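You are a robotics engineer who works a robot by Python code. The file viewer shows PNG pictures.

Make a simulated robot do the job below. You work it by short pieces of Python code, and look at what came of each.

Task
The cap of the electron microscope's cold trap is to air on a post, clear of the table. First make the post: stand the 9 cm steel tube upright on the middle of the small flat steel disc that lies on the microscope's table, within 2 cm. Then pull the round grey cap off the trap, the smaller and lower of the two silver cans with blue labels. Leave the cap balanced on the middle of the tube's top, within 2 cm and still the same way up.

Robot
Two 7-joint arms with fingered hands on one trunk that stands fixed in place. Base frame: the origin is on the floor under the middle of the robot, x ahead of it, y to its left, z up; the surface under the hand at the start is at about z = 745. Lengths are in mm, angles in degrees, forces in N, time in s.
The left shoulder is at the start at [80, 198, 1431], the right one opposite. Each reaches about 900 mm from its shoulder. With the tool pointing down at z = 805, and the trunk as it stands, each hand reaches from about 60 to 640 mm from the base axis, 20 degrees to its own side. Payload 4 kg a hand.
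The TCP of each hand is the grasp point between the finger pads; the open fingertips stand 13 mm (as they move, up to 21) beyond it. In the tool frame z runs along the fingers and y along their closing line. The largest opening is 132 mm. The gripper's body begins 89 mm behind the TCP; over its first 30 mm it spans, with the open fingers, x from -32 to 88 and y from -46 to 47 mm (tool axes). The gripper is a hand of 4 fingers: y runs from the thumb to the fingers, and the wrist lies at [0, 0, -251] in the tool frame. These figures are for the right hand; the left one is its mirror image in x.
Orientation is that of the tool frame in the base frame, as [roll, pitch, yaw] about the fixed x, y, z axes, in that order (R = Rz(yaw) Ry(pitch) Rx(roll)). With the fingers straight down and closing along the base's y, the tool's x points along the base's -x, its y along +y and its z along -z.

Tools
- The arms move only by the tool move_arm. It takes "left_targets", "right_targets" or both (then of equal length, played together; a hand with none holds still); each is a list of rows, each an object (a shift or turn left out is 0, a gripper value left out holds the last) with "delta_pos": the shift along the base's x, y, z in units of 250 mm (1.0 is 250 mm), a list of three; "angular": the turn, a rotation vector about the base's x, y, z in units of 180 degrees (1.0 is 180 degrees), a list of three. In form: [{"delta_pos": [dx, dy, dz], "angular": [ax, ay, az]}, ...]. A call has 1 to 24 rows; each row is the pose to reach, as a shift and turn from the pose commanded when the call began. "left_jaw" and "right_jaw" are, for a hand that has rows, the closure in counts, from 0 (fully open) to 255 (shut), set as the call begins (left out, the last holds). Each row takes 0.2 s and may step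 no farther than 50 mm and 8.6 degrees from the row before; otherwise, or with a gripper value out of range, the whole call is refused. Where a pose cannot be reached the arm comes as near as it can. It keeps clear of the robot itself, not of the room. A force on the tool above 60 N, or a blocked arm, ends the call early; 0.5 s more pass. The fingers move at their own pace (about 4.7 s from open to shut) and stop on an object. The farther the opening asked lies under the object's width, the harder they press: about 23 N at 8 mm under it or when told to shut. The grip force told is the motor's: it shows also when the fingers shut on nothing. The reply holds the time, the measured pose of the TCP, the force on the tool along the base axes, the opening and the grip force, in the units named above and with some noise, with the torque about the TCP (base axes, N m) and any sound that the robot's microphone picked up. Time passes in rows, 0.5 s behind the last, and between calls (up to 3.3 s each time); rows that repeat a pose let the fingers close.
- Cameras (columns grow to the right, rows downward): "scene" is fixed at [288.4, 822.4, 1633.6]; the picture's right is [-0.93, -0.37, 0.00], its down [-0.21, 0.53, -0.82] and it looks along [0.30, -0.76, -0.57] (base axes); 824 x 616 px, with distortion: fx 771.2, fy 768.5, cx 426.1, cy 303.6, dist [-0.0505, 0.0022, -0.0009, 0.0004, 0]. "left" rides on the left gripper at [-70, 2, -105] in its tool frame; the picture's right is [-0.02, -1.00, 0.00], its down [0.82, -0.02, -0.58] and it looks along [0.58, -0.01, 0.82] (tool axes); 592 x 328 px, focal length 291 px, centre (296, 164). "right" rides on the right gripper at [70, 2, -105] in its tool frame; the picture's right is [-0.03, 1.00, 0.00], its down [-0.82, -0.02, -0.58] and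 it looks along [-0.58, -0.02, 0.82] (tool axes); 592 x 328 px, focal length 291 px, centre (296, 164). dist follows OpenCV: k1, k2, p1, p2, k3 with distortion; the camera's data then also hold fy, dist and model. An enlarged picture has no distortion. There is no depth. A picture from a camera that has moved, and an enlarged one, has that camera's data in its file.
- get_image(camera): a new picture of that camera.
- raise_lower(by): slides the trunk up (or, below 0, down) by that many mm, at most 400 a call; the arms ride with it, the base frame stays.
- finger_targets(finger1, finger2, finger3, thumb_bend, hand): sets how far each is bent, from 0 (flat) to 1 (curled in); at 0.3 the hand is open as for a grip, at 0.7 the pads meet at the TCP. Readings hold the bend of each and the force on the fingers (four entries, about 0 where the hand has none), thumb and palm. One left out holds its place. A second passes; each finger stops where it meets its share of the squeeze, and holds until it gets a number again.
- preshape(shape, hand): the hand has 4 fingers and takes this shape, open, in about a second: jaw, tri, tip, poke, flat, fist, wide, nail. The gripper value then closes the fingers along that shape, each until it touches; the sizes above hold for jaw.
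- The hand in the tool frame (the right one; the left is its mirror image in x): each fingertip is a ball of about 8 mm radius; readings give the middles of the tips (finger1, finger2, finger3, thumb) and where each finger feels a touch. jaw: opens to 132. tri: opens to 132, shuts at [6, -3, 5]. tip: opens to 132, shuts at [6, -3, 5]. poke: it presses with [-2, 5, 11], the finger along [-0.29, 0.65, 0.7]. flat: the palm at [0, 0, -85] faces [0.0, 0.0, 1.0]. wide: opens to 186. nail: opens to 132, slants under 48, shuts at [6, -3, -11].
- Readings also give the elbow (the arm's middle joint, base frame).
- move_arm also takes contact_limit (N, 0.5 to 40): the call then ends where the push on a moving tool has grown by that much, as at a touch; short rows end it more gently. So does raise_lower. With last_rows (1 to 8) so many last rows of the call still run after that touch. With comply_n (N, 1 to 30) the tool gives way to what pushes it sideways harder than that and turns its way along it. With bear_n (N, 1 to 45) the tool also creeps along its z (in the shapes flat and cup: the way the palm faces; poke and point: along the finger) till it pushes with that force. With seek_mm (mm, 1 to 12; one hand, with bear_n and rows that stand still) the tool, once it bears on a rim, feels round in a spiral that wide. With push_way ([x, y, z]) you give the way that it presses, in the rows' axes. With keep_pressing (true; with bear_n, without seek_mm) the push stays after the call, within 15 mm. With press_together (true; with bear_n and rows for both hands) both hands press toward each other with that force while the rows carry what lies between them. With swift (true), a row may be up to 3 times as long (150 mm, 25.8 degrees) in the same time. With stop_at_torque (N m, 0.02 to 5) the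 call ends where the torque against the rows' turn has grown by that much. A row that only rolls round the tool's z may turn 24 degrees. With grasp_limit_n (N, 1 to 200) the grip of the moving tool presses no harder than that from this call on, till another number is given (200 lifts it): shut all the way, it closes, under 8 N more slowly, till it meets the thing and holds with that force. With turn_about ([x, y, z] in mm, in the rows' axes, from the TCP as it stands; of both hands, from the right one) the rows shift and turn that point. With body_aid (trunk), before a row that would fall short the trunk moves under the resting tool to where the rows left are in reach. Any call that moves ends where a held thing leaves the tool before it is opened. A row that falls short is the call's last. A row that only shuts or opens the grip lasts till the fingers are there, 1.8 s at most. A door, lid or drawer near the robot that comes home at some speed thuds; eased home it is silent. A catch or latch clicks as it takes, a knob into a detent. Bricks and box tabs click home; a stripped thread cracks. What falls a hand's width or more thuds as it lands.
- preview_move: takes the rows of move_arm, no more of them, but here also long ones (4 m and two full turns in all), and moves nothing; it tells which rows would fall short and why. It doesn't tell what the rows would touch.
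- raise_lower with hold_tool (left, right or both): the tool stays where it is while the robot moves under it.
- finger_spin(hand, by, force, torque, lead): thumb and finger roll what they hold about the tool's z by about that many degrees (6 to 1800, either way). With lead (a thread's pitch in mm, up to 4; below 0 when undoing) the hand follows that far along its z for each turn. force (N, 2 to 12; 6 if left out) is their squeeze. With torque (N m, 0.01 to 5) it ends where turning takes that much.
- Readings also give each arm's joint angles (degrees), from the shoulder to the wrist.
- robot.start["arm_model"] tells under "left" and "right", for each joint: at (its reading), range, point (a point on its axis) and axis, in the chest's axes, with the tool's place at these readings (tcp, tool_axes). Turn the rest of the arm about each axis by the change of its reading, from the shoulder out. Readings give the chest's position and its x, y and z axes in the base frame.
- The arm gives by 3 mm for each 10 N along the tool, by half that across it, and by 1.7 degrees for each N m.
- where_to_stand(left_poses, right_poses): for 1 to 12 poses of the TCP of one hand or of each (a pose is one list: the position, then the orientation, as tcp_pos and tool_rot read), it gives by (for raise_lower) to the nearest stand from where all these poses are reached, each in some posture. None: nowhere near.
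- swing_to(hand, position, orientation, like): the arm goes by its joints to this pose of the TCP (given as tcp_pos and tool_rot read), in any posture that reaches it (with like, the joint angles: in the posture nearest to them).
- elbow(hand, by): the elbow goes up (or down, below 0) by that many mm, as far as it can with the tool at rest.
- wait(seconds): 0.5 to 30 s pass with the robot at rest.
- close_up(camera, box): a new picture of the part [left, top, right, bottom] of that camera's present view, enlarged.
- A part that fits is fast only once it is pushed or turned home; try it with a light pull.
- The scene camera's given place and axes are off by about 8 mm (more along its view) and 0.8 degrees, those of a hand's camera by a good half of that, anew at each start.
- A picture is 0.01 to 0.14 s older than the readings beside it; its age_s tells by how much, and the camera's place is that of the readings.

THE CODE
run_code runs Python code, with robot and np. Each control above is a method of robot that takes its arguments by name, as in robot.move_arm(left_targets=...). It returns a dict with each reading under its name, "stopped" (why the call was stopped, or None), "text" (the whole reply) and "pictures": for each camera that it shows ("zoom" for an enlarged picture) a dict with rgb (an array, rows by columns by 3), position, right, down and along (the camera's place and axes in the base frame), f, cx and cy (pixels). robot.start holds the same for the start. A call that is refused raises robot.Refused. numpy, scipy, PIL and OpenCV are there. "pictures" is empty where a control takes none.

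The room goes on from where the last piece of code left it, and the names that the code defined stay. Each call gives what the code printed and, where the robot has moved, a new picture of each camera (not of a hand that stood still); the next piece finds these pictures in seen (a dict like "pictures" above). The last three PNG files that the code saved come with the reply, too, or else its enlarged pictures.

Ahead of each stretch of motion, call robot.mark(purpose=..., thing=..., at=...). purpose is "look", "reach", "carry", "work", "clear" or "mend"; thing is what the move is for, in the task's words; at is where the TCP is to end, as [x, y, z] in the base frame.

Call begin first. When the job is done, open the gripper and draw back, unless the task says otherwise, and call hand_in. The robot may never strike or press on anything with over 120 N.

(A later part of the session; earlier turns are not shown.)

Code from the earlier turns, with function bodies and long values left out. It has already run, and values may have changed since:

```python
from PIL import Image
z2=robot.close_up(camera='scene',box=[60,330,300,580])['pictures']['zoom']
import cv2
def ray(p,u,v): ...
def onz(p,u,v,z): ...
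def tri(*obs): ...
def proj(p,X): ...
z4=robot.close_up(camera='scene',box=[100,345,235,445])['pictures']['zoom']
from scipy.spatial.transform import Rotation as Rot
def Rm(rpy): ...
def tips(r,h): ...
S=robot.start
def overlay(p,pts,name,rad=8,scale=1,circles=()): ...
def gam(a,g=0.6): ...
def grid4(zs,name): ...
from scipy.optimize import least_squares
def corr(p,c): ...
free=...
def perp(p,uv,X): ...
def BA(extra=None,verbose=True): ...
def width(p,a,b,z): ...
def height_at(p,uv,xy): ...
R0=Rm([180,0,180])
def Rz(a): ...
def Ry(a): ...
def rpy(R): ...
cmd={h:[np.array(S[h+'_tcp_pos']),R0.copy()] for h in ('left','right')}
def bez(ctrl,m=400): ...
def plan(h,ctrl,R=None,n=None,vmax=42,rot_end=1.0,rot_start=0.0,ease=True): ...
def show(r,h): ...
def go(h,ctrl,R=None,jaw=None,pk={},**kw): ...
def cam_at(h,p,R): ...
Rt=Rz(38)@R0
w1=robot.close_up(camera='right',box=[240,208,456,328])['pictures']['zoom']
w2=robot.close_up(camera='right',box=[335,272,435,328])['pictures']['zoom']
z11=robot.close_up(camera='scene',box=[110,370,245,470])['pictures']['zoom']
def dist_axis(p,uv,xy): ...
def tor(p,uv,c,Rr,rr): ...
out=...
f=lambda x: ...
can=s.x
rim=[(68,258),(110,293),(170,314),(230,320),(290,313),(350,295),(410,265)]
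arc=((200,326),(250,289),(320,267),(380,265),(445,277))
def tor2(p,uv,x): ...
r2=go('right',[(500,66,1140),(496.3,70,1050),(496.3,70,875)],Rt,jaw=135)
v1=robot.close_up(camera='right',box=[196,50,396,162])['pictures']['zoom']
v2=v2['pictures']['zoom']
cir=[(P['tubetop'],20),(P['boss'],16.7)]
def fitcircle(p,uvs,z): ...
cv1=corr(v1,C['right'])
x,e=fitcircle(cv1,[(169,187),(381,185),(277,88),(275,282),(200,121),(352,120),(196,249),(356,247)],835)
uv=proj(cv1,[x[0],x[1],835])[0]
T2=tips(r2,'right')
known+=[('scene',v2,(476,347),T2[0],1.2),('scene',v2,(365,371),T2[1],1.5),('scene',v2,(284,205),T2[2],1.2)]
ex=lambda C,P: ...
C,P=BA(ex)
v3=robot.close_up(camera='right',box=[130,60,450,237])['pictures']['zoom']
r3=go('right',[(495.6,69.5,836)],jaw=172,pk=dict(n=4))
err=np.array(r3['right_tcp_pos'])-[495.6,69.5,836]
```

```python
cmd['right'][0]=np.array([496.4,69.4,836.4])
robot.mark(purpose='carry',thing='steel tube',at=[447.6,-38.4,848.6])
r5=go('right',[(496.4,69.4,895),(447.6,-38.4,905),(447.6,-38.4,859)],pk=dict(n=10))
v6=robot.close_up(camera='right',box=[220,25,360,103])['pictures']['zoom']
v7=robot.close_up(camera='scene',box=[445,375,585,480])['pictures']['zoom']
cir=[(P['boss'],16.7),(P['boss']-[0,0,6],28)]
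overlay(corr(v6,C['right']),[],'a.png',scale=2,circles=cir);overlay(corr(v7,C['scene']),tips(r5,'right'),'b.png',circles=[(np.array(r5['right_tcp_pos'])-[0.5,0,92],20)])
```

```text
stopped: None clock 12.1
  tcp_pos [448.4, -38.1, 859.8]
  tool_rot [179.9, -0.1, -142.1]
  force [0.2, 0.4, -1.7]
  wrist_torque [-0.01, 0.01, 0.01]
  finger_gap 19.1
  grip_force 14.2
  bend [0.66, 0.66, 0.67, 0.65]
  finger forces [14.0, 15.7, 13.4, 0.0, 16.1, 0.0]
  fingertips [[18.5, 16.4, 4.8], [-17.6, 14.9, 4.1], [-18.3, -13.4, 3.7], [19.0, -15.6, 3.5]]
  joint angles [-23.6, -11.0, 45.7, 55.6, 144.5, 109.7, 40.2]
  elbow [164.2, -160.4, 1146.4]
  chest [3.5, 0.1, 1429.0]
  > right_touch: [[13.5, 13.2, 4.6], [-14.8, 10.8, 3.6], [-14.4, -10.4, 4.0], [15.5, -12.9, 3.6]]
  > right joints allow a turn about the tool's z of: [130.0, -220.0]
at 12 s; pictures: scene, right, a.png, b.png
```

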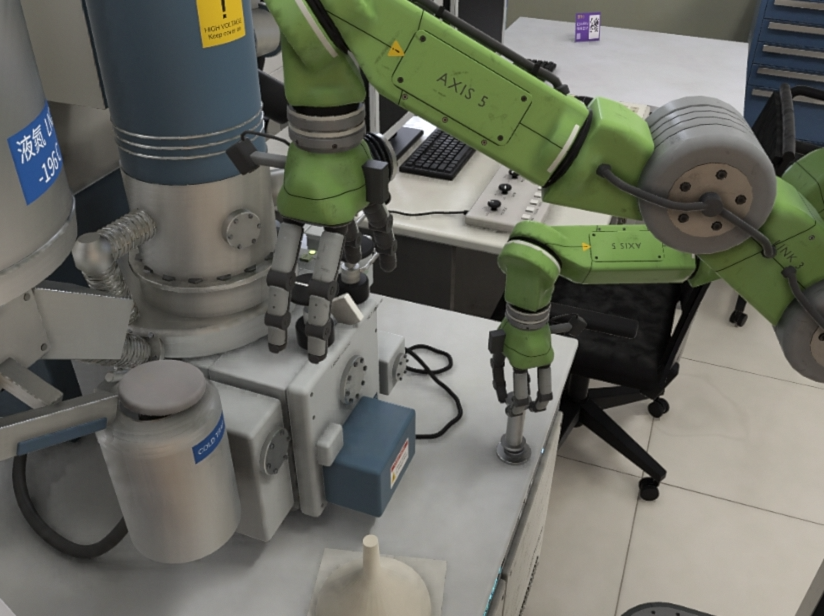

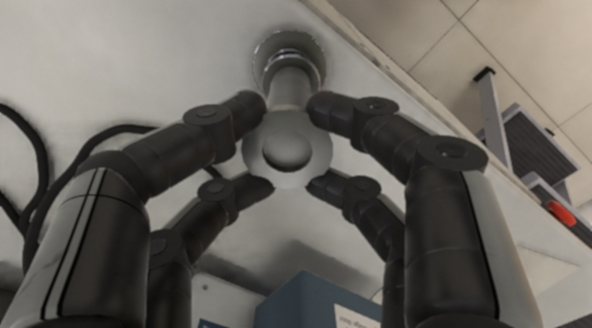

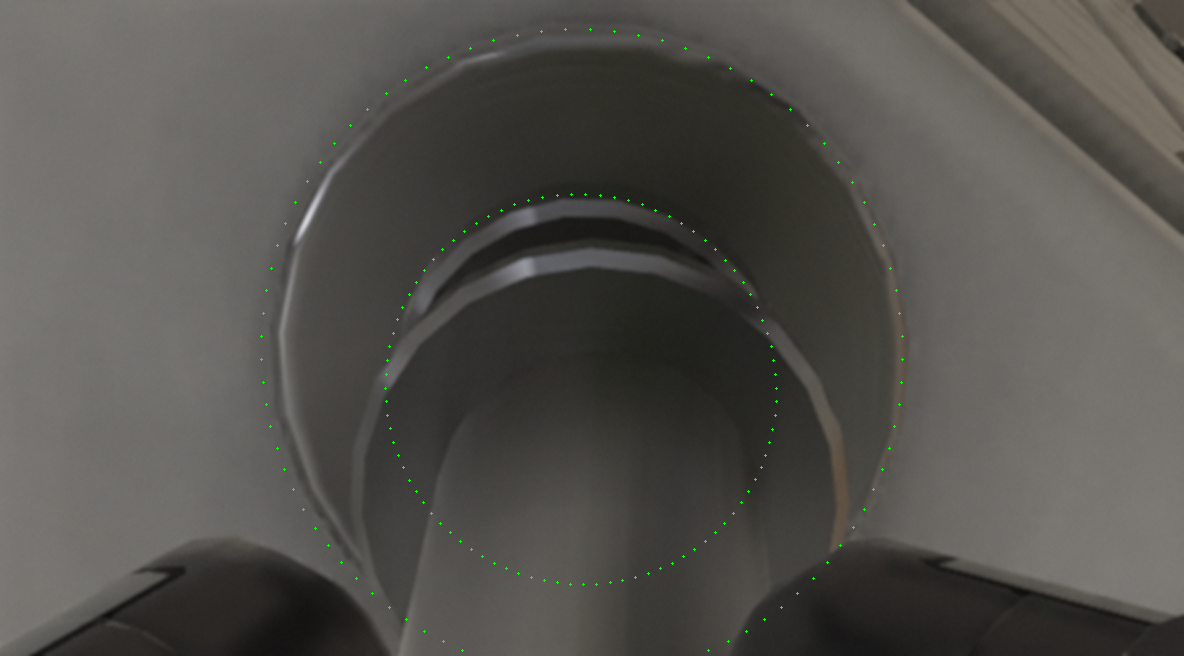

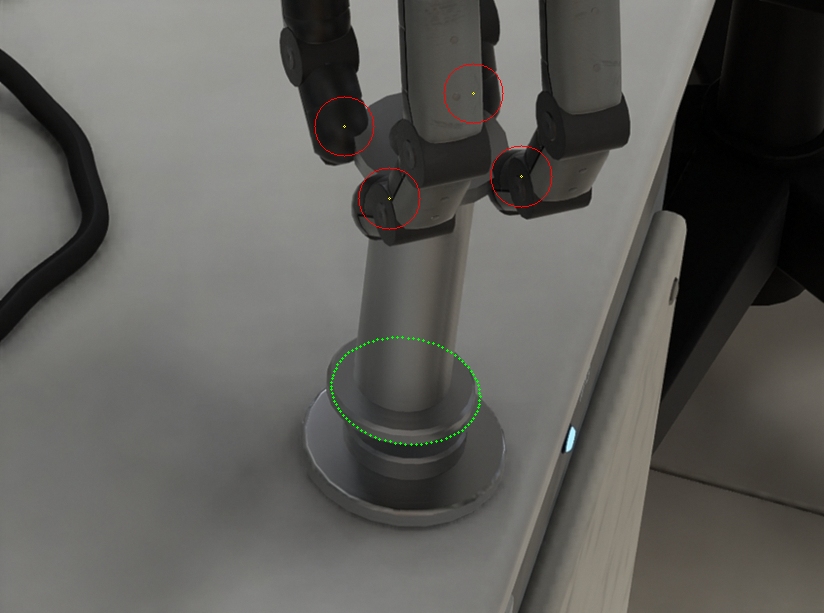

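```python
cmd['right'][0]=np.array(r5['right_tcp_pos'])
p0=cmd['right'][0]
dz=[-3,-6,-8.5,-10,-11,-12,-13,-14]
rows=[{'delta_pos':[-0.3/250,-0.8/250,d/250]} for d in dz]
r6=robot.move_arm(right_targets=rows,contact_limit=2.5);show(r6,'right')
cmd['right'][0]=np.array(r6['right_tcp_pos'])
v8=robot.close_up(camera='right',box=[220,25,360,103])['pictures']['zoom']
v9=robot.close_up(camera='scene',box=[445,375,585,480])['pictures']['zoom']
```

```text
stopped: stopped in row 7 (right hand): the force on the tool changed by as much as was asked; the commanded pose now lies on the row's line, as far along as the tool got clock 14.0
  tcp_pos [446.9, -38.2, 848.9]
  tool_rot [179.9, -0.1, -142.1]
  force [0.1, 0.6, -0.5]
  wrist_torque [0.0, 0.03, -0.04]
  finger_gap 18.2
  grip_force 14.2
  bend [0.66, 0.66, 0.67, 0.65]
  finger forces [14.3, 15.6, 13.3, 0.0, 16.5, 0.0]
  fingertips [[18.5, 16.4, 4.8], [-17.6, 14.9, 4.1], [-18.3, -13.6, 3.7], [19.0, -15.6, 3.5]]
  joint angles [-23.4, -10.3, 44.0, 55.1, 145.5, 107.7, 41.1]
  elbow [164.9, -162.3, 1143.7]
  chest [3.5, 0.1, 1429.0]
  > right_touch: [[14.0, 12.5, 4.0], [-15.0, 11.1, 4.2], [-14.1, -10.9, 3.9], [16.3, -12.5, 4.1]]
  > right joints allow a turn about the tool's z of: [130.0, -220.0]
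  > stopped in row 7 (right hand): the force on the tool changed by as much as was asked; the commanded pose now lies on the row's line, as far along as the tool got
at 14 s; pictures: scene, right, 071_zoom.png, 072_zoom.png
```

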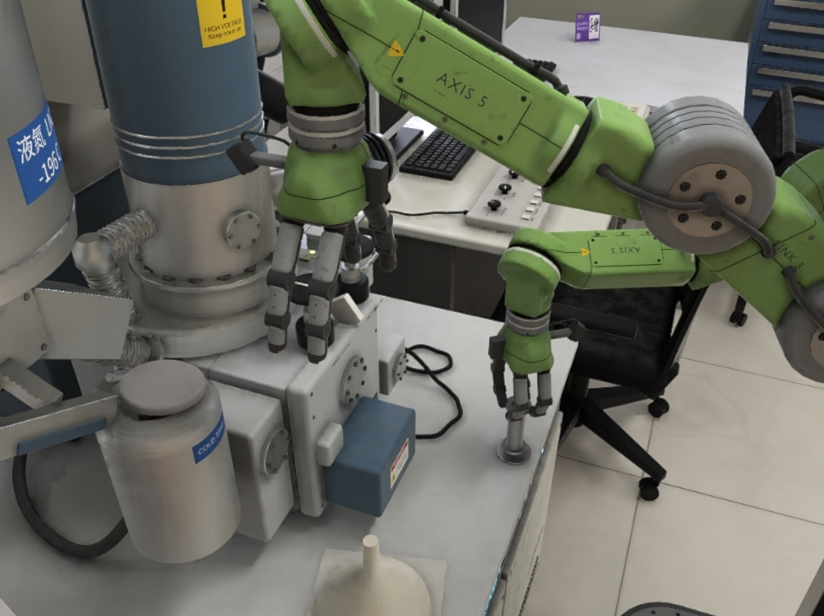

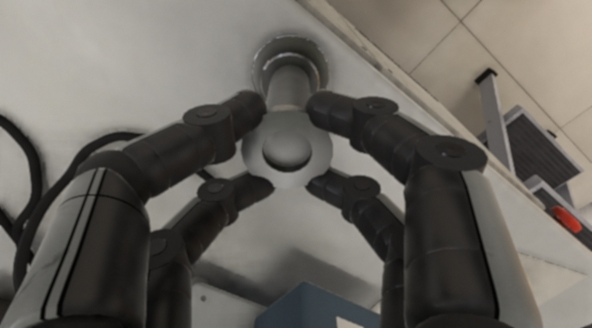

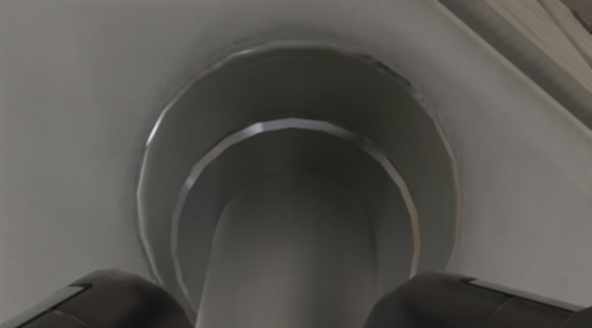

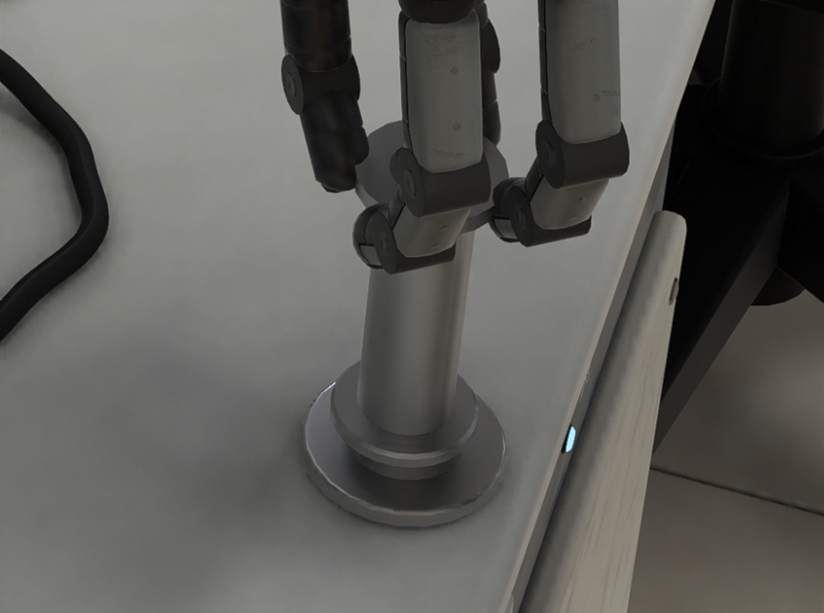

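```python
robot.mark(purpose='clear',thing='steel tube',at=[450,-280,1040])
r7=go('right',[cmd['right'][0]],jaw=150,pk=dict(n=1))
if r7['right_finger_gap']>42:
    r8=go('right',[(447,-38.2,985),(448,-90,1030),(450,-280,1040)],Rz(10)@R0)
    v10=robot.close_up(camera='scene',box=[445,375,585,480])['pictures']['zoom']
    overlay(corr(v10,C['scene']),[],'a.png',circles=[(P['boss']+[0,0,90],20)])
```

```text
stopped: None clock 15.3
  tcp_pos [446.8, -38.1, 849.0]
  tool_rot [179.9, -0.1, -142.1]
  force [-0.4, -0.1, 0.8]
  wrist_torque [0.0, 0.01, -0.01]
  finger_gap 55.0
  grip_force 0.1
  bend [0.54, 0.54, 0.54, 0.53]
  finger forces [0.0, 0.0, 0.1, 0.0, 0.0, 0.0]
  fingertips [[17.7, 35.5, 4.9], [-17.6, 34.0, 5.1], [-18.4, -34.4, 5.0], [19.6, -35.1, 4.2]]
  joint angles [-23.4, -10.3, 44.0, 55.1, 145.6, 107.7, 41.1]
  elbow [164.9, -162.3, 1143.7]
  chest [3.3, 0.1, 1429.0]
  > left_mean force: [-0.21, 0.0, 0.11]
  > right_mean force: [0.07, -0.06, 0.06]
  > right joints allow a turn about the tool's z of: [130.0, -220.0]
stopped: None clock 18.5
  tcp_pos [450.6, -281.2, 1040.7]
  tool_rot [179.8, 0.2, -169.9]
  force [0.6, 0.8, -0.4]
  wrist_torque [0.02, 0.0, 0.0]
  finger_gap 55.3
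  grip_force 0.1
  bend [0.54, 0.54, 0.54, 0.53]
  finger forces [0.0, 0.0, 0.0, 0.1, 0.0, 0.0]
  fingertips [[17.7, 35.5, 4.9], [-17.6, 34.0, 5.1], [-18.4, -34.4, 5.0], [19.6, -35.1, 4.2]]
  joint angles [13.0, -27.3, 81.4, 57.5, 122.1, 145.5, 8.7]
  elbow [158.3, -214.9, 1211.5]
  chest [4.0, 1.3, 1432.4]
  > right joints allow a turn about the tool's z of: [170.0, -190.0]
at 18 s; pictures: scene, right, a.png
```

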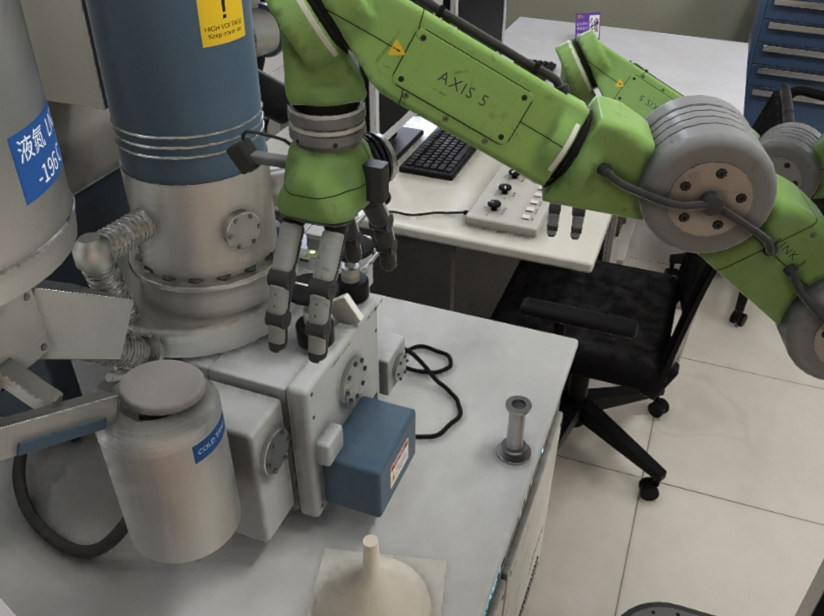

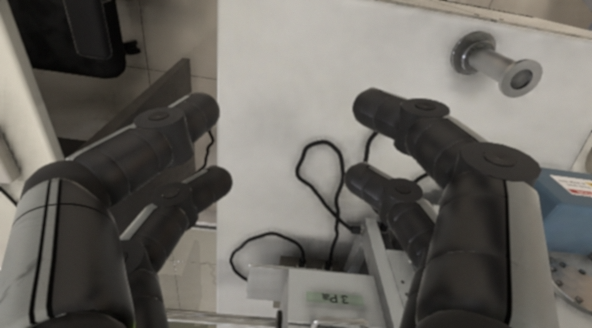

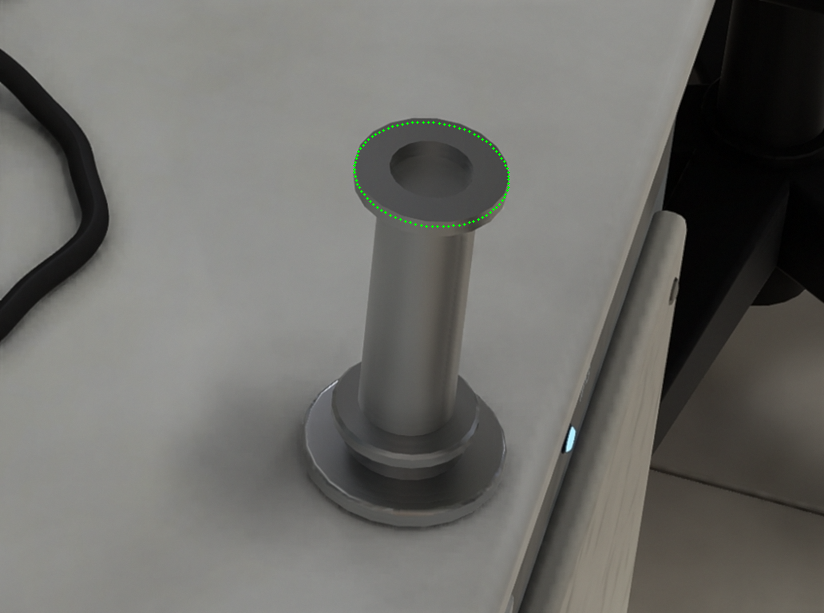

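```python
cs=corr(S['pictures']['scene'],C['scene']);c4=corr(z4,C['scene']);cw2=corr(w2,C['right']);c11=corr(z11,C['scene']);c2=corr(z2,C['scene'])
g=lambda x:[x[0],x[1],x[2],x[3],6,x[4],x[5]]
s=least_squares(lambda x:[tor2(c4,uv,g(x)) for uv in out]+[tor2(cw2,uv,g(x))*.5 for uv in arc],[735,362,1118,38,5,1],diff_step=1e-4);cap=s.x;print(cap)
def ony(p,u,v,y):
    o,d=ray(p,u,v);return o+d*(y-o[1])/d[1]
for uv in ((226,152),(243,173),(248,138),(243,132)): print('cam housing',ony(cs,*uv,314)-S['left_tcp_pos'])
for uv in ((76,215),(20,0),(132,300),(122,358),(38,288),(75,250)):
    print(uv,[ony(cs,*uv,y).round().tolist() for y in (300,400,500)])
capc=cap[:3];Qc=Rot.from_rotvec(np.radians([cap[4],cap[5],0])).as_matrix();ncap=Qc[:,2]
az=np.degrees(np.arctan2(capc[1]-198,capc[0]-80));print(az,ncap)
cmd['left']=[np.array(r8['left_tcp_pos']),Rm(r8['left_tool_rot'])];print(cmd['left'][0],r8['left_tool_rot'])
def row(h,p,R): return {'delta_pos':((np.array(p)-cmd[h][0])/250).tolist(),'angular':(Rot.from_matrix(R@cmd[h][1].T).as_rotvec()/np.pi).tolist()}
for rel in (3,5,6,7,8,10,12):
    R=Qc@Rz(az)@Ry(-rel)@R0;p=capc-5*R[:,2]
    print(rel,p,robot.where_to_stand(left_poses=[[*p,*rpy(R)]])['text'],'|',robot.preview_move(left_targets=[row('left',p-70*R[:,2],R),row('left',p,R),row('left',p+60*ncap,R)])['text'])
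```

```text
[ 737.8  358.7 1115.8   37.3    5.7   -3.1]
cam housing [ 94.    0.8 124.8]
cam housing [ 79.9   0.8 107.9]
cam housing [ 70.5   0.8 141. ]
cam housing [ 74.6   0.8 145.6]
(76, 215) [[853.0, 300.0, 1261.0], [744.0, 400.0, 1333.0], [635.0, 500.0, 1405.0]]
(20, 0) [[851.0, 300.0, 1473.0], [742.0, 400.0, 1504.0], [634.0, 500.0, 1535.0]]
(132, 300) [[807.0, 300.0, 1168.0], [707.0, 400.0, 1258.0], [607.0, 500.0, 1348.0]]
(122, 358) [[845.0, 300.0, 1077.0], [737.0, 400.0, 1184.0], [630.0, 500.0, 1292.0]]
(38, 288) [[942.0, 300.0, 1150.0], [816.0, 400.0, 1244.0], [690.0, 500.0, 1337.0]]
(75, 250) [[869.0, 300.0, 1217.0], [757.0, 400.0, 1297.0], [644.0, 500.0, 1378.0]]
13.731738919491573 [-0.1 -0.1  1. ]
[ 553.4  312.5 1244.1] [-180.0, 0.2, -180.0]
3 [ 737.3  358.2 1120.7] by: None | every row is in reach
left fingertips at the last pose, as now bent (base frame): [[734.0, 428.0, 1184.0], [699.0, 420.0, 1179.0], [734.0, 277.0, 1167.0], [769.0, 285.0, 1171.0]]
5 [ 737.1  358.2 1120.7] by: None | every row is in reach
left fingertips at the last pose, as now bent (base frame): [[734.0, 428.0, 1185.0], [699.0, 420.0, 1179.0], [734.0, 277.0, 1166.0], [769.0, 285.0, 1172.0]]
6 [ 737.1  358.1 1120.7] by: None | every row is in reach
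left fingertips at the last pose, as now bent (base frame): [[734.0, 428.0, 1185.0], [699.0, 420.0, 1178.0], [734.0, 277.0, 1166.0], [769.0, 285.0, 1172.0]]
7 [ 737.   358.1 1120.7] by: None | every row is in reach
left fingertips at the last pose, as now bent (base frame): [[733.0, 428.0, 1185.0], [699.0, 420.0, 1178.0], [734.0, 277.0, 1166.0], [769.0, 285.0, 1173.0]]
8 [ 736.9  358.1 1120.6] by: None | every row is in reach
left fingertips at the last pose, as now bent (base frame): [[733.0, 428.0, 1186.0], [699.0, 420.0, 1178.0], [735.0, 277.0, 1165.0], [769.0, 285.0, 1173.0]]
10 [ 736.7  358.1 1120.6] by: None | every row is in reach
left fingertips at the last pose, as now bent (base frame): [[733.0, 428.0, 1186.0], [699.0, 420.0, 1177.0], [735.0, 277.0, 1165.0], [769.0, 284.0, 1174.0]]
12 [ 736.6  358.  1120.5] by: 0.0 | every row is in reach
left fingertips at the last pose, as now bent (base frame): [[733.0, 427.0, 1187.0], [699.0, 420.0, 1177.0], [735.0, 277.0, 1164.0], [769.0, 284.0, 1174.0]]
at 18 s; pictures: scene
```

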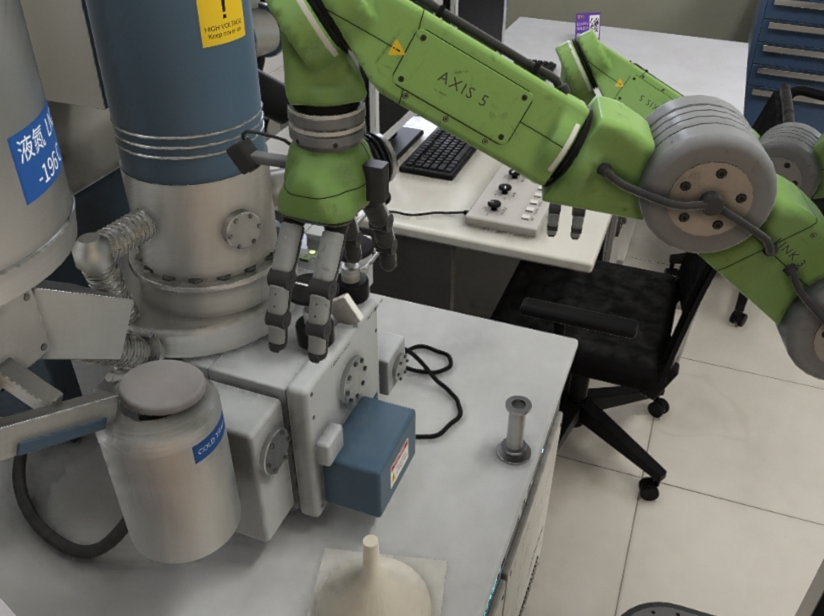

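```python
zc=robot.close_up(camera='scene',box=[0,220,240,460])['pictures']['zoom']
Image.fromarray(cv2.resize(gam(zc['rgb'],.7),None,fx=1.5,fy=1.5,interpolation=cv2.INTER_CUBIC)).save('a.png')
cw1=corr(w1,C['right']);q=dict(cw1);q['rgb']=gam(w1['rgb'],.6)
pts=[ony(cs,122,358,y) for y in range(200,400,20)]+[ony(cs,108,377,y) for y in range(160,400,20)]
overlay(q,pts,'b.png',rad=1,scale=2)
print([(p.round().tolist(),(proj(cw1,p)[0]*2).round().tolist()) for p in pts])
zd=robot.close_up(camera='scene',box=[0,0,300,330])['pictures']['zoom']
Image.fromarray(cv2.resize(gam(zd['rgb'],.7),None,fx=1.5,fy=1.5,interpolation=cv2.INTER_CUBIC)).save('c.png')
```

```text
[([952.0, 200.0, 970.0], [-9.0, 385.0]), ([931.0, 220.0, 991.0], [62.0, 431.0]), ([909.0, 240.0, 1013.0], [138.0, 481.0]), ([888.0, 260.0, 1034.0], [221.0, 534.0]), ([866.0, 280.0, 1056.0], [310.0, 592.0]), ([845.0, 300.0, 1077.0], [406.0, 655.0]), ([823.0, 320.0, 1099.0], [512.0, 723.0]), ([802.0, 340.0, 1120.0], [627.0, 798.0]), ([780.0, 360.0, 1142.0], [754.0, 881.0]), ([759.0, 380.0, 1163.0], [895.0, 972.0]), ([1034.0, 160.0, 878.0], [-153.0, 251.0]), ([1011.0, 180.0, 901.0], [-97.0, 287.0]), ([989.0, 200.0, 924.0], [-36.0, 326.0]), ([966.0, 220.0, 947.0], [28.0, 368.0]), ([943.0, 240.0, 970.0], [98.0, 413.0]), ([921.0, 260.0, 993.0], [173.0, 461.0]), ([898.0, 280.0, 1016.0], [254.0, 514.0]), ([875.0, 300.0, 1039.0], [342.0, 571.0]), ([853.0, 320.0, 1062.0], [438.0, 633.0]), ([830.0, 340.0, 1085.0], [543.0, 701.0]), ([807.0, 360.0, 1108.0], [658.0, 776.0]), ([785.0, 380.0, 1131.0], [785.0, 858.0])]
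at 18 s; pictures: a.png, b.png, c.png
```

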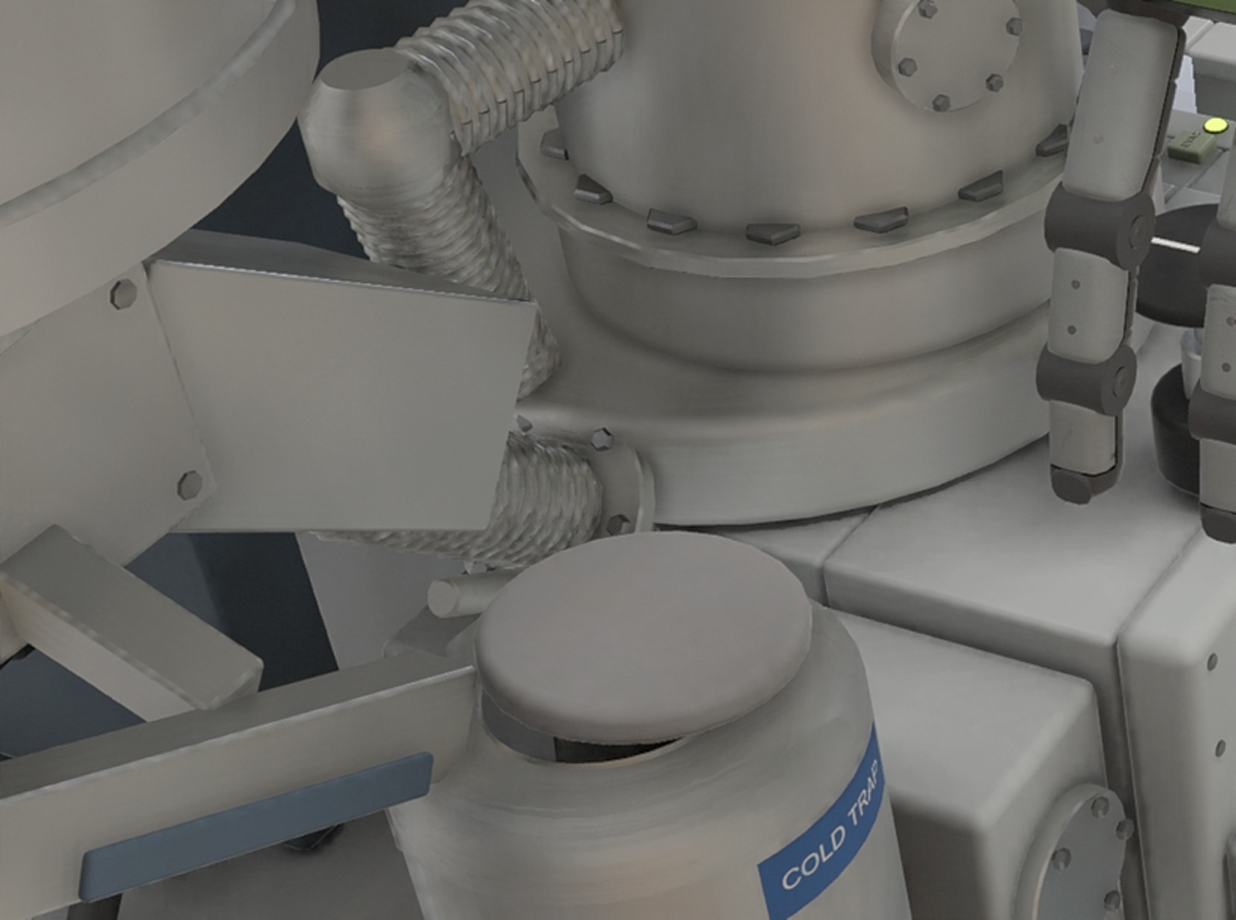

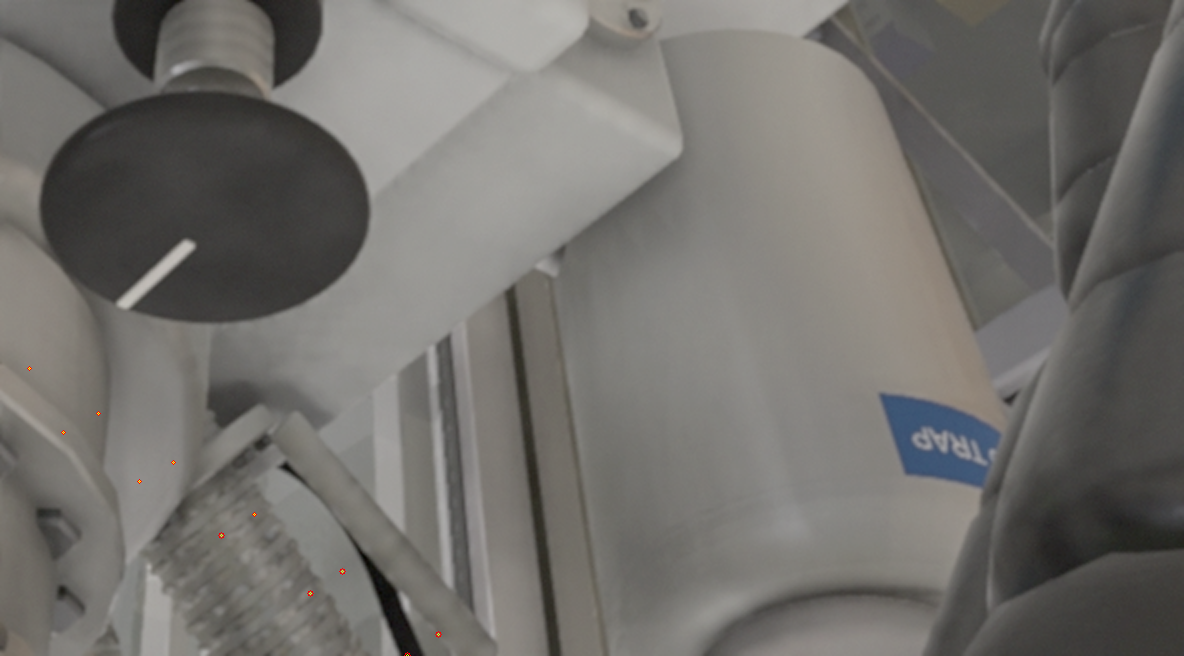

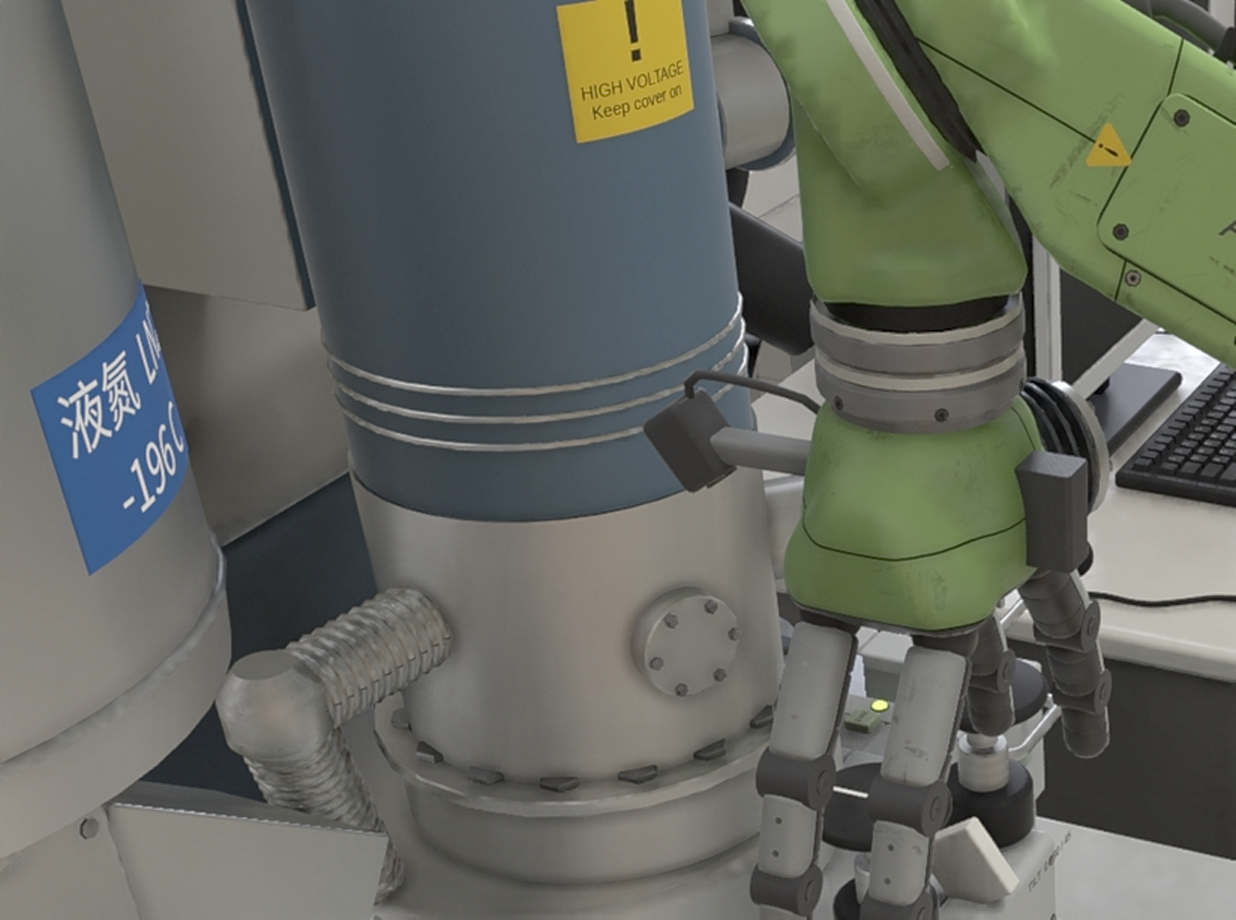

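```python
def leanR(rel,a=az): return Rz(a)@Ry(-rel)@Rz(-a)
Rg=Qc@leanR(4)@Rz(-135)@R0
pg=capc-5*Rg[:,2]
W=np.array([668,325,1225])
print(robot.preview_move(left_targets=[row('left',W,Rg),row('left',pg-45*Rg[:,2],Rg),row('left',pg,Rg),row('left',pg+60*ncap,Rg)])['text'])
print('column',ony(cs,200,200,108),ony(cs,125,205,160))
ca=cam_at('left',W,Rg)
print('cap',proj(ca,capc),'plate',proj(ca,np.array([ony(cs,*uv,y) for uv in ((122,358),(132,300)) for y in (310,350,390)])))
def handpts(p,R,half=74):
    L=[[sx*18,sy*half,z] for sx in(-1,1) for sy in(-1,1) for z in (5,-15,-40)]+[[sx*25,sy*42,z] for sx in(-1,1) for sy in(-1,1) for z in (-90,-135)]+[[-86,0,-125],[-72,0,-112],[-70,0,-138]]+[[35*np.cos(t),35*np.sin(t),z] for t in np.arange(8)*np.pi/4 for z in(-170,-250)]
    return np.array(p)+np.array(L)@R.T
q=corr(seen['scene'],C['scene'])
overlay(q,handpts(W,Rg),'a.png');overlay(q,handpts(pg,Rg,62),'b.png')
```

```text
every row is in reach
left fingertips at the last pose, as now bent (base frame): [[774.0, 287.0, 1173.0], [799.0, 312.0, 1179.0], [694.0, 417.0, 1178.0], [669.0, 392.0, 1172.0]]
column [ 847.7  108.  1186.6] [ 920.9  160.  1191.3]
cap [[273.6 128.4]] plate [[177.1 135.1]
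 [226.5 164.3]
 [288.8 201.1]
 [167.6 184.4]
 [235.4 226.6]
 [323.  281.2]]
at 18 s; pictures: scene, a.png, b.png
```

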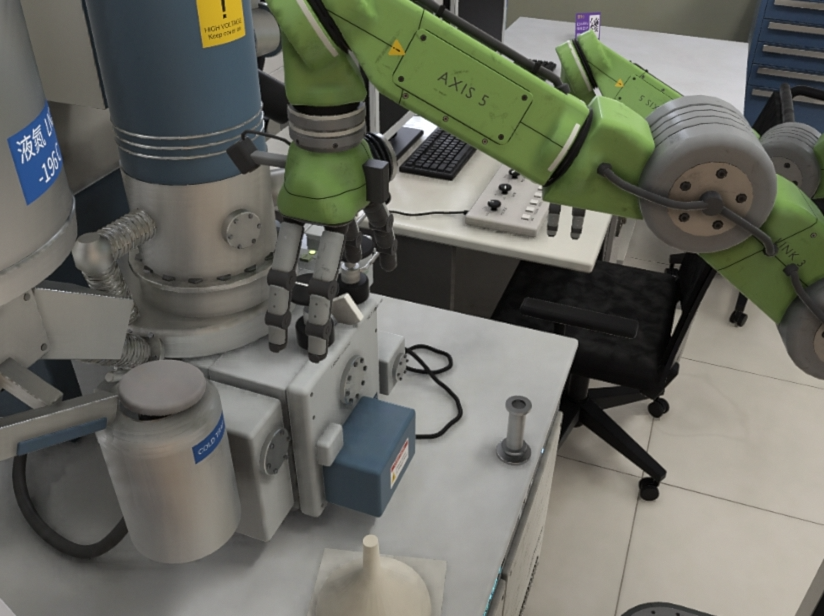

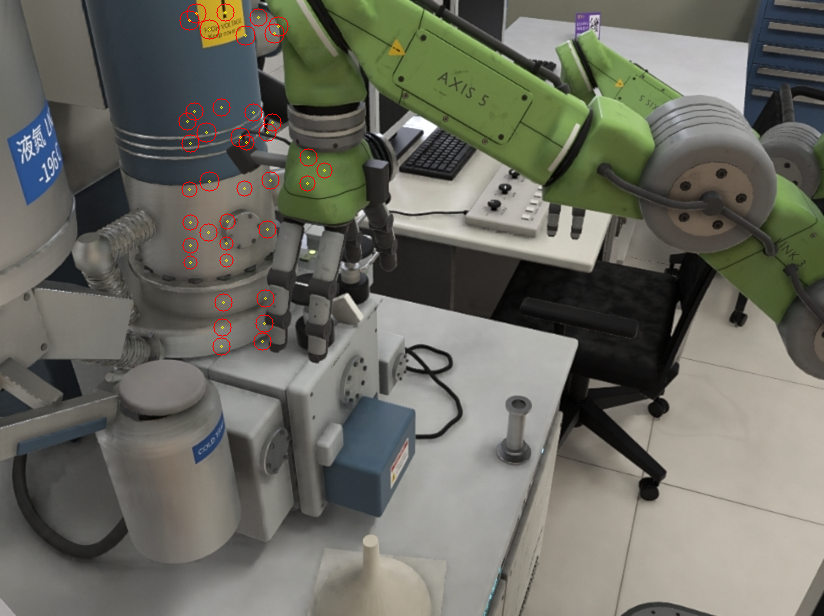

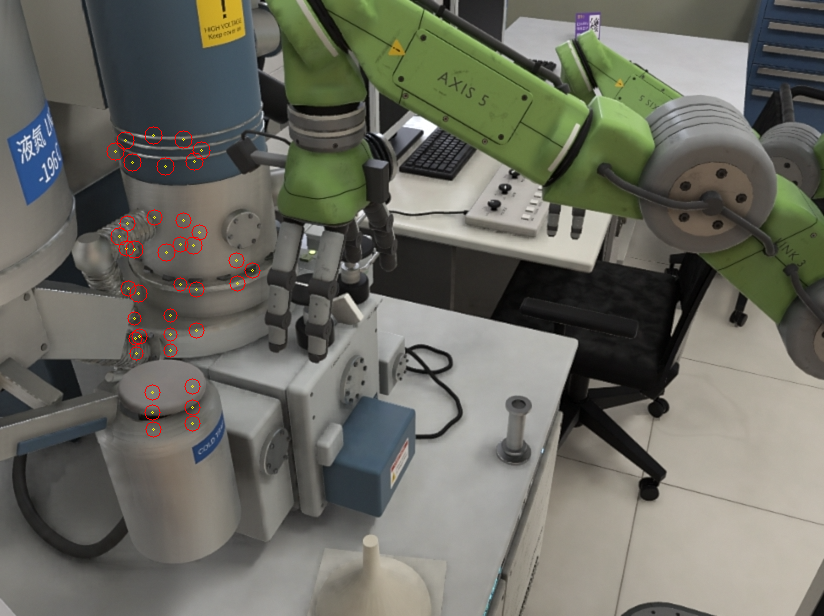

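```python
robot.mark(purpose='reach',thing='round grey cap of the cold trap',at=pg.round(1).tolist())
W=np.array([680,332,1215])
r9=go('left',[(630,320,1240),W],Rg,jaw=38)
u1=robot.close_up(camera='left',box=[186,70,386,182])['pictures']['zoom']
u2=robot.close_up(camera='left',box=[100,90,500,328])['pictures']['zoom']
u3=robot.close_up(camera='scene',box=[100,200,300,430])['pictures']['zoom']
def big(z,name,g=.7,s=2): Image.fromarray(cv2.resize(gam(z['rgb'],g),None,fx=s,fy=s,interpolation=cv2.INTER_CUBIC)).save(name)
big(u1,'a.png');big(u2,'b.png');overlay(corr(u3,C['scene']),tips(r9,'left'),'c.png')
```

```text
stopped: None clock 24.1
  tcp_pos [679.6, 331.0, 1214.6]
  tool_rot [179.4, -9.7, 44.9]
  force [0.1, -0.9, -0.4]
  wrist_torque [0.03, 0.03, -0.01]
  finger_gap 109.3
  grip_force 0.0
  bend [0.36, 0.36, 0.36, 0.37]
  finger forces [0.0, 0.0, 0.0, 0.1, 0.1, 0.0]
  fingertips [[-18.2, 63.8, 4.8], [18.5, 63.3, 5.4], [18.6, -63.8, 4.6], [-17.8, -63.3, 5.0]]
  joint angles [10.6, 46.2, 43.2, 29.7, 51.4, -143.5, -1.3]
  elbow [366.1, 249.5, 1348.1]
  chest [3.2, 0.7, 1429.5]
  > left joints allow a turn about the tool's z of: [180.0, -180.0]
at 24 s; pictures: scene, left, a.png, b.png, c.png
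```

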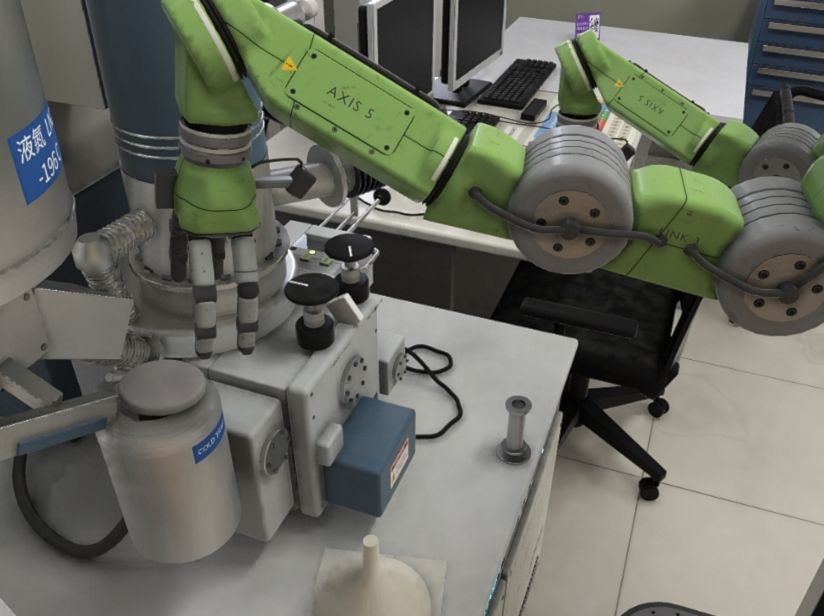

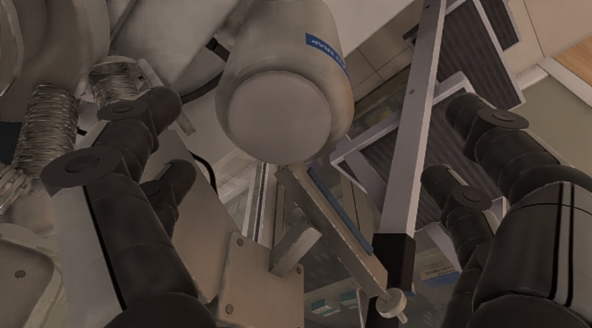

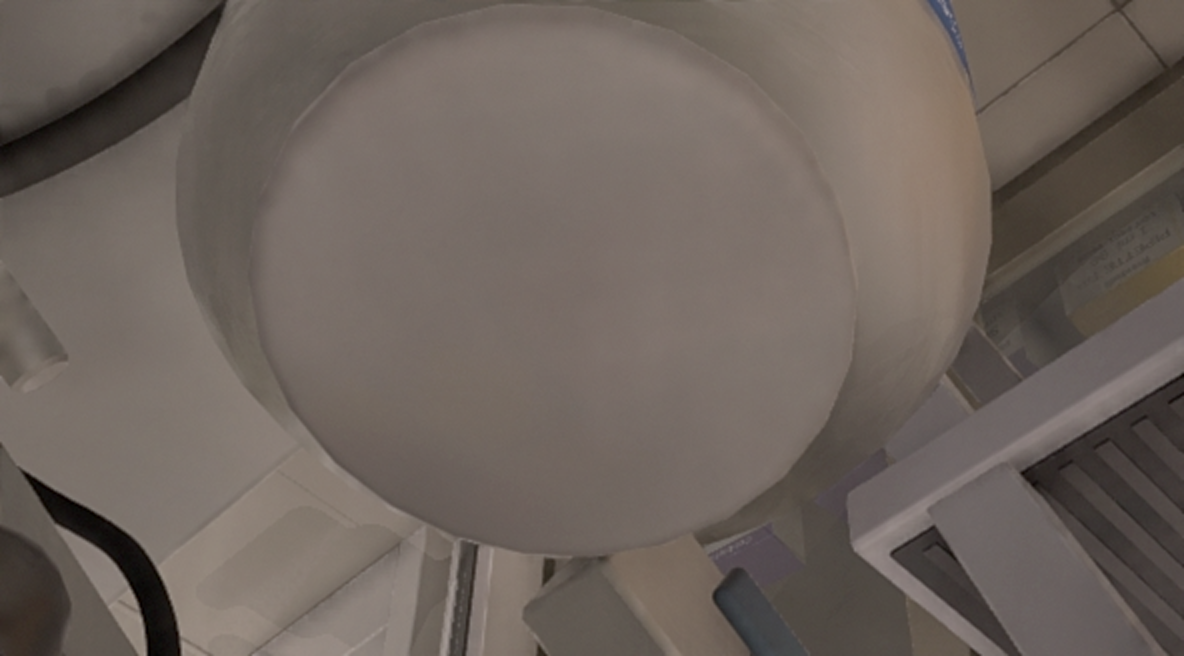

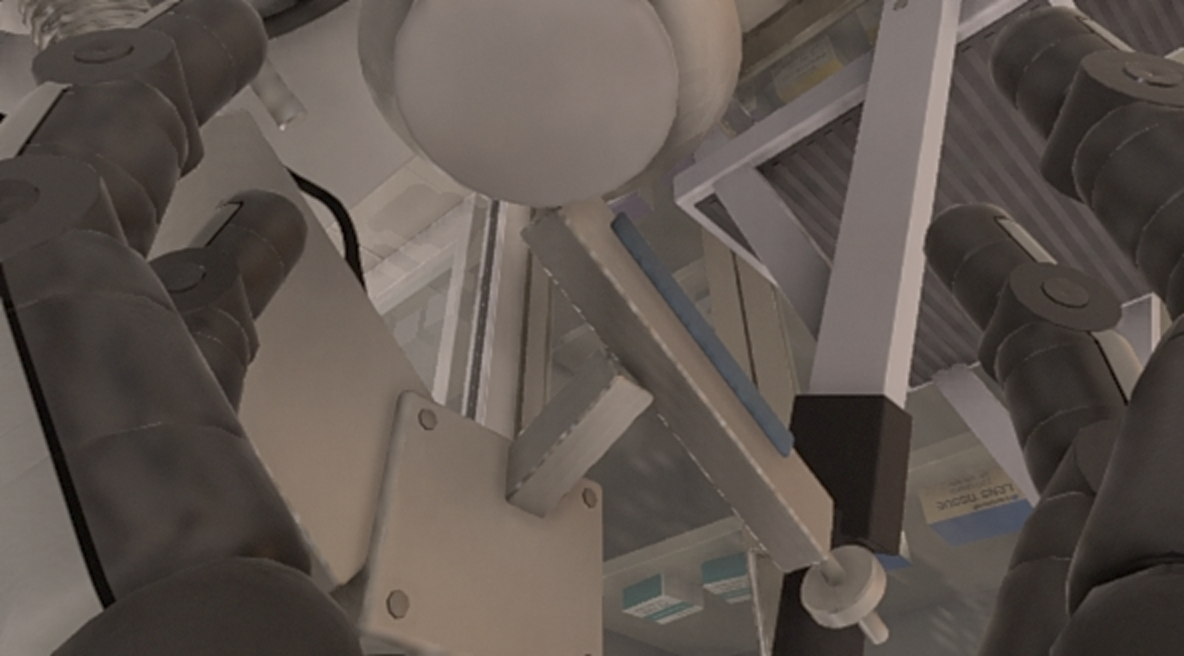

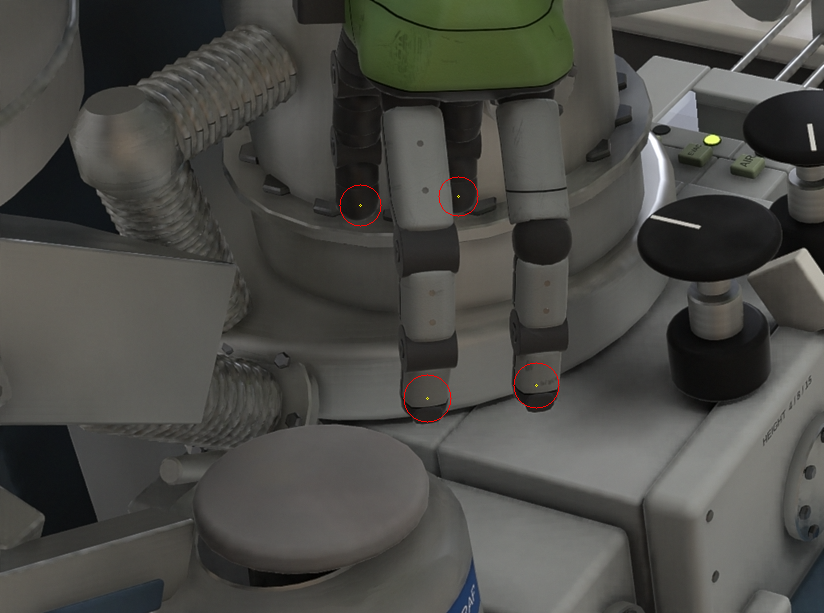

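```python
T9=tips(r9,'left')
known+=[('scene',u3,(428,398),T9[2],1.2),('scene',u3,(537,386),T9[3],1.2),('scene',u3,(359,204),T9[1],1.2)]
h2=lambda u,v:((u+.5)/2-.5,(v+.5)/2-.5)
h15=lambda u,v:((u+.5)/1.5-.5,(v+.5)/1.5-.5)
free['bolt1']=[('scene',zc,h15(189,486)),('left',u2,h2(428,419))]
free['bolt2']=[('scene',zc,h15(122,295)),('left',u2,h2(398,604))]
free['platelow']=[('scene',zc,h15(487,528)),('left',u2,h2(246,109))]
free['blue']=[('scene',zc,h15(86,853)),('left',u2,h2(786,456))]
C,P=BA(ex)
c4=corr(z4,C['scene']);cw2=corr(w2,C['right']);cu1=corr(u1,C['left']);cu2=corr(u2,C['left']);czc=corr(zc,C['scene']);cs=corr(S['pictures']['scene'],C['scene']);c11=corr(z11,C['scene'])
outl=[h2(*a) for a in [(251,265),(262,200),(296,125),(355,62),(425,21),(510,4),(600,8),(690,38),(765,90),(825,170),(853,260),(852,350),(820,440),(765,497),(690,535),(600,556),(520,553),(430,526),(345,471),(290,405),(262,340)]]
s=least_squares(lambda x:[tor2(c4,uv,x) for uv in out]+[tor2(cw2,uv,x)*.5 for uv in arc]+[tor2(cu1,uv,x) for uv in outl],g(cap),diff_step=1e-4);print(s.x,s.fun);capx=s.x
print('bar corner',tri((czc,*h15(474,667)),(cu2,*h2(560,212))))
print('blue strip near end',tri((czc,*h15(430,755)),(cu2,*h2(616,222))))
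s=least_squares(lambda x:[np.linalg.norm(onz(c11,*uv,x[2])[:2]-x[:2])-x[3] for uv in rim+[(60,225)]]+list((x[:2]-can[:2])*.2),[740,370,1105,42]);print('rim scene only',s.x)
```

```text
cost 21.507238269337698 max 2.0506683429347055
scene [2.7, -1.63, 1.66, -0.25, 1.44, 0.07] [1.72, 1.5, 1.68, 0.1, 0.11, 0.09]
left [-7.99, 1.48, -5.85, -0.31, 0.04, 0.05] [0.88, 0.78, 0.97, 0.14, 0.14, 0.17]
right [3.27, 1.87, -0.23, -0.02, 0.3, -0.03] [0.78, 0.67, 0.82, 0.12, 0.14, 0.09]
tubetop [494.9  69.6 835.6] [0.6 0.7 1. ]
boss [446.3 -38.6 758. ] [0.8 1.3 1.4]
tubebase [494.8  69.7 749.6] [0.7 0.9 1.2]
funnel [540.4 297.3 887.5] [0.6 0.8 1.1]
paper [476.8 194.2 749.6] [0.7 0.9 1.4]
s1 [655.   11.3 965.9] [0.6 0.8 0.9]
s2 [ 654.7   11.1 1004.1] [0.6 0.8 0.9]
s3 [654.9 206.1 966.5] [0.7 0.9 0.9]
s4 [ 654.8  206.  1004.6] [0.7 0.9 0.9]
Tbot [ 677.   361.9 1067.9] [0.9 1.  1.1]
Atop [ 679.1  350.7 1074.6] [0.9 1.  1.1]
Pbot [ 680.2  346.9 1068.5] [0.9 1.  1.1]
bolt1 [ 830.8  403.  1170.9] [1.2 0.8 1. ]
bolt2 [ 830.8  403.1 1230.2] [1.2 0.8 0.9]
platelow [ 836.8  308.4 1083.9] [1.5 0.9 1.4]
blue [ 759.2  511.7 1168.7] [1.  0.9 0.9]
[ 736.2  358.9 1115.4   37.1    6.3    6.4   -2.8] [-0.2  0.3  0.3  0.3  0.2  0.1  0.1 -0.  -0.3 -0.9 -0.6 -0.5 -0.1  0.
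  0.1  0.5  0.3 -0.6 -0.5 -0.2 -0.2 -0.1 -0.3 -0.5 -0.1  0.4  0.9  0.7
  0.8  0.7  0.5 -0.1 -0.7 -0.5  0.5  0.4 -0.2 -0.1 -0.1 -0.1 -0.1 -0.2
 -0.4]
bar corner (array([ 761.2,  394.6, 1124.9]), [0.3837279665736343, 0.38372796657362485])
blue strip near end (array([ 757.7,  418.5, 1115.7]), [0.8308671651019548, 0.8308671651020015])
rim scene only [ 739.1  369.4 1107.8   35.5]
at 24 s; pictures: none, as the robot has not moved
```

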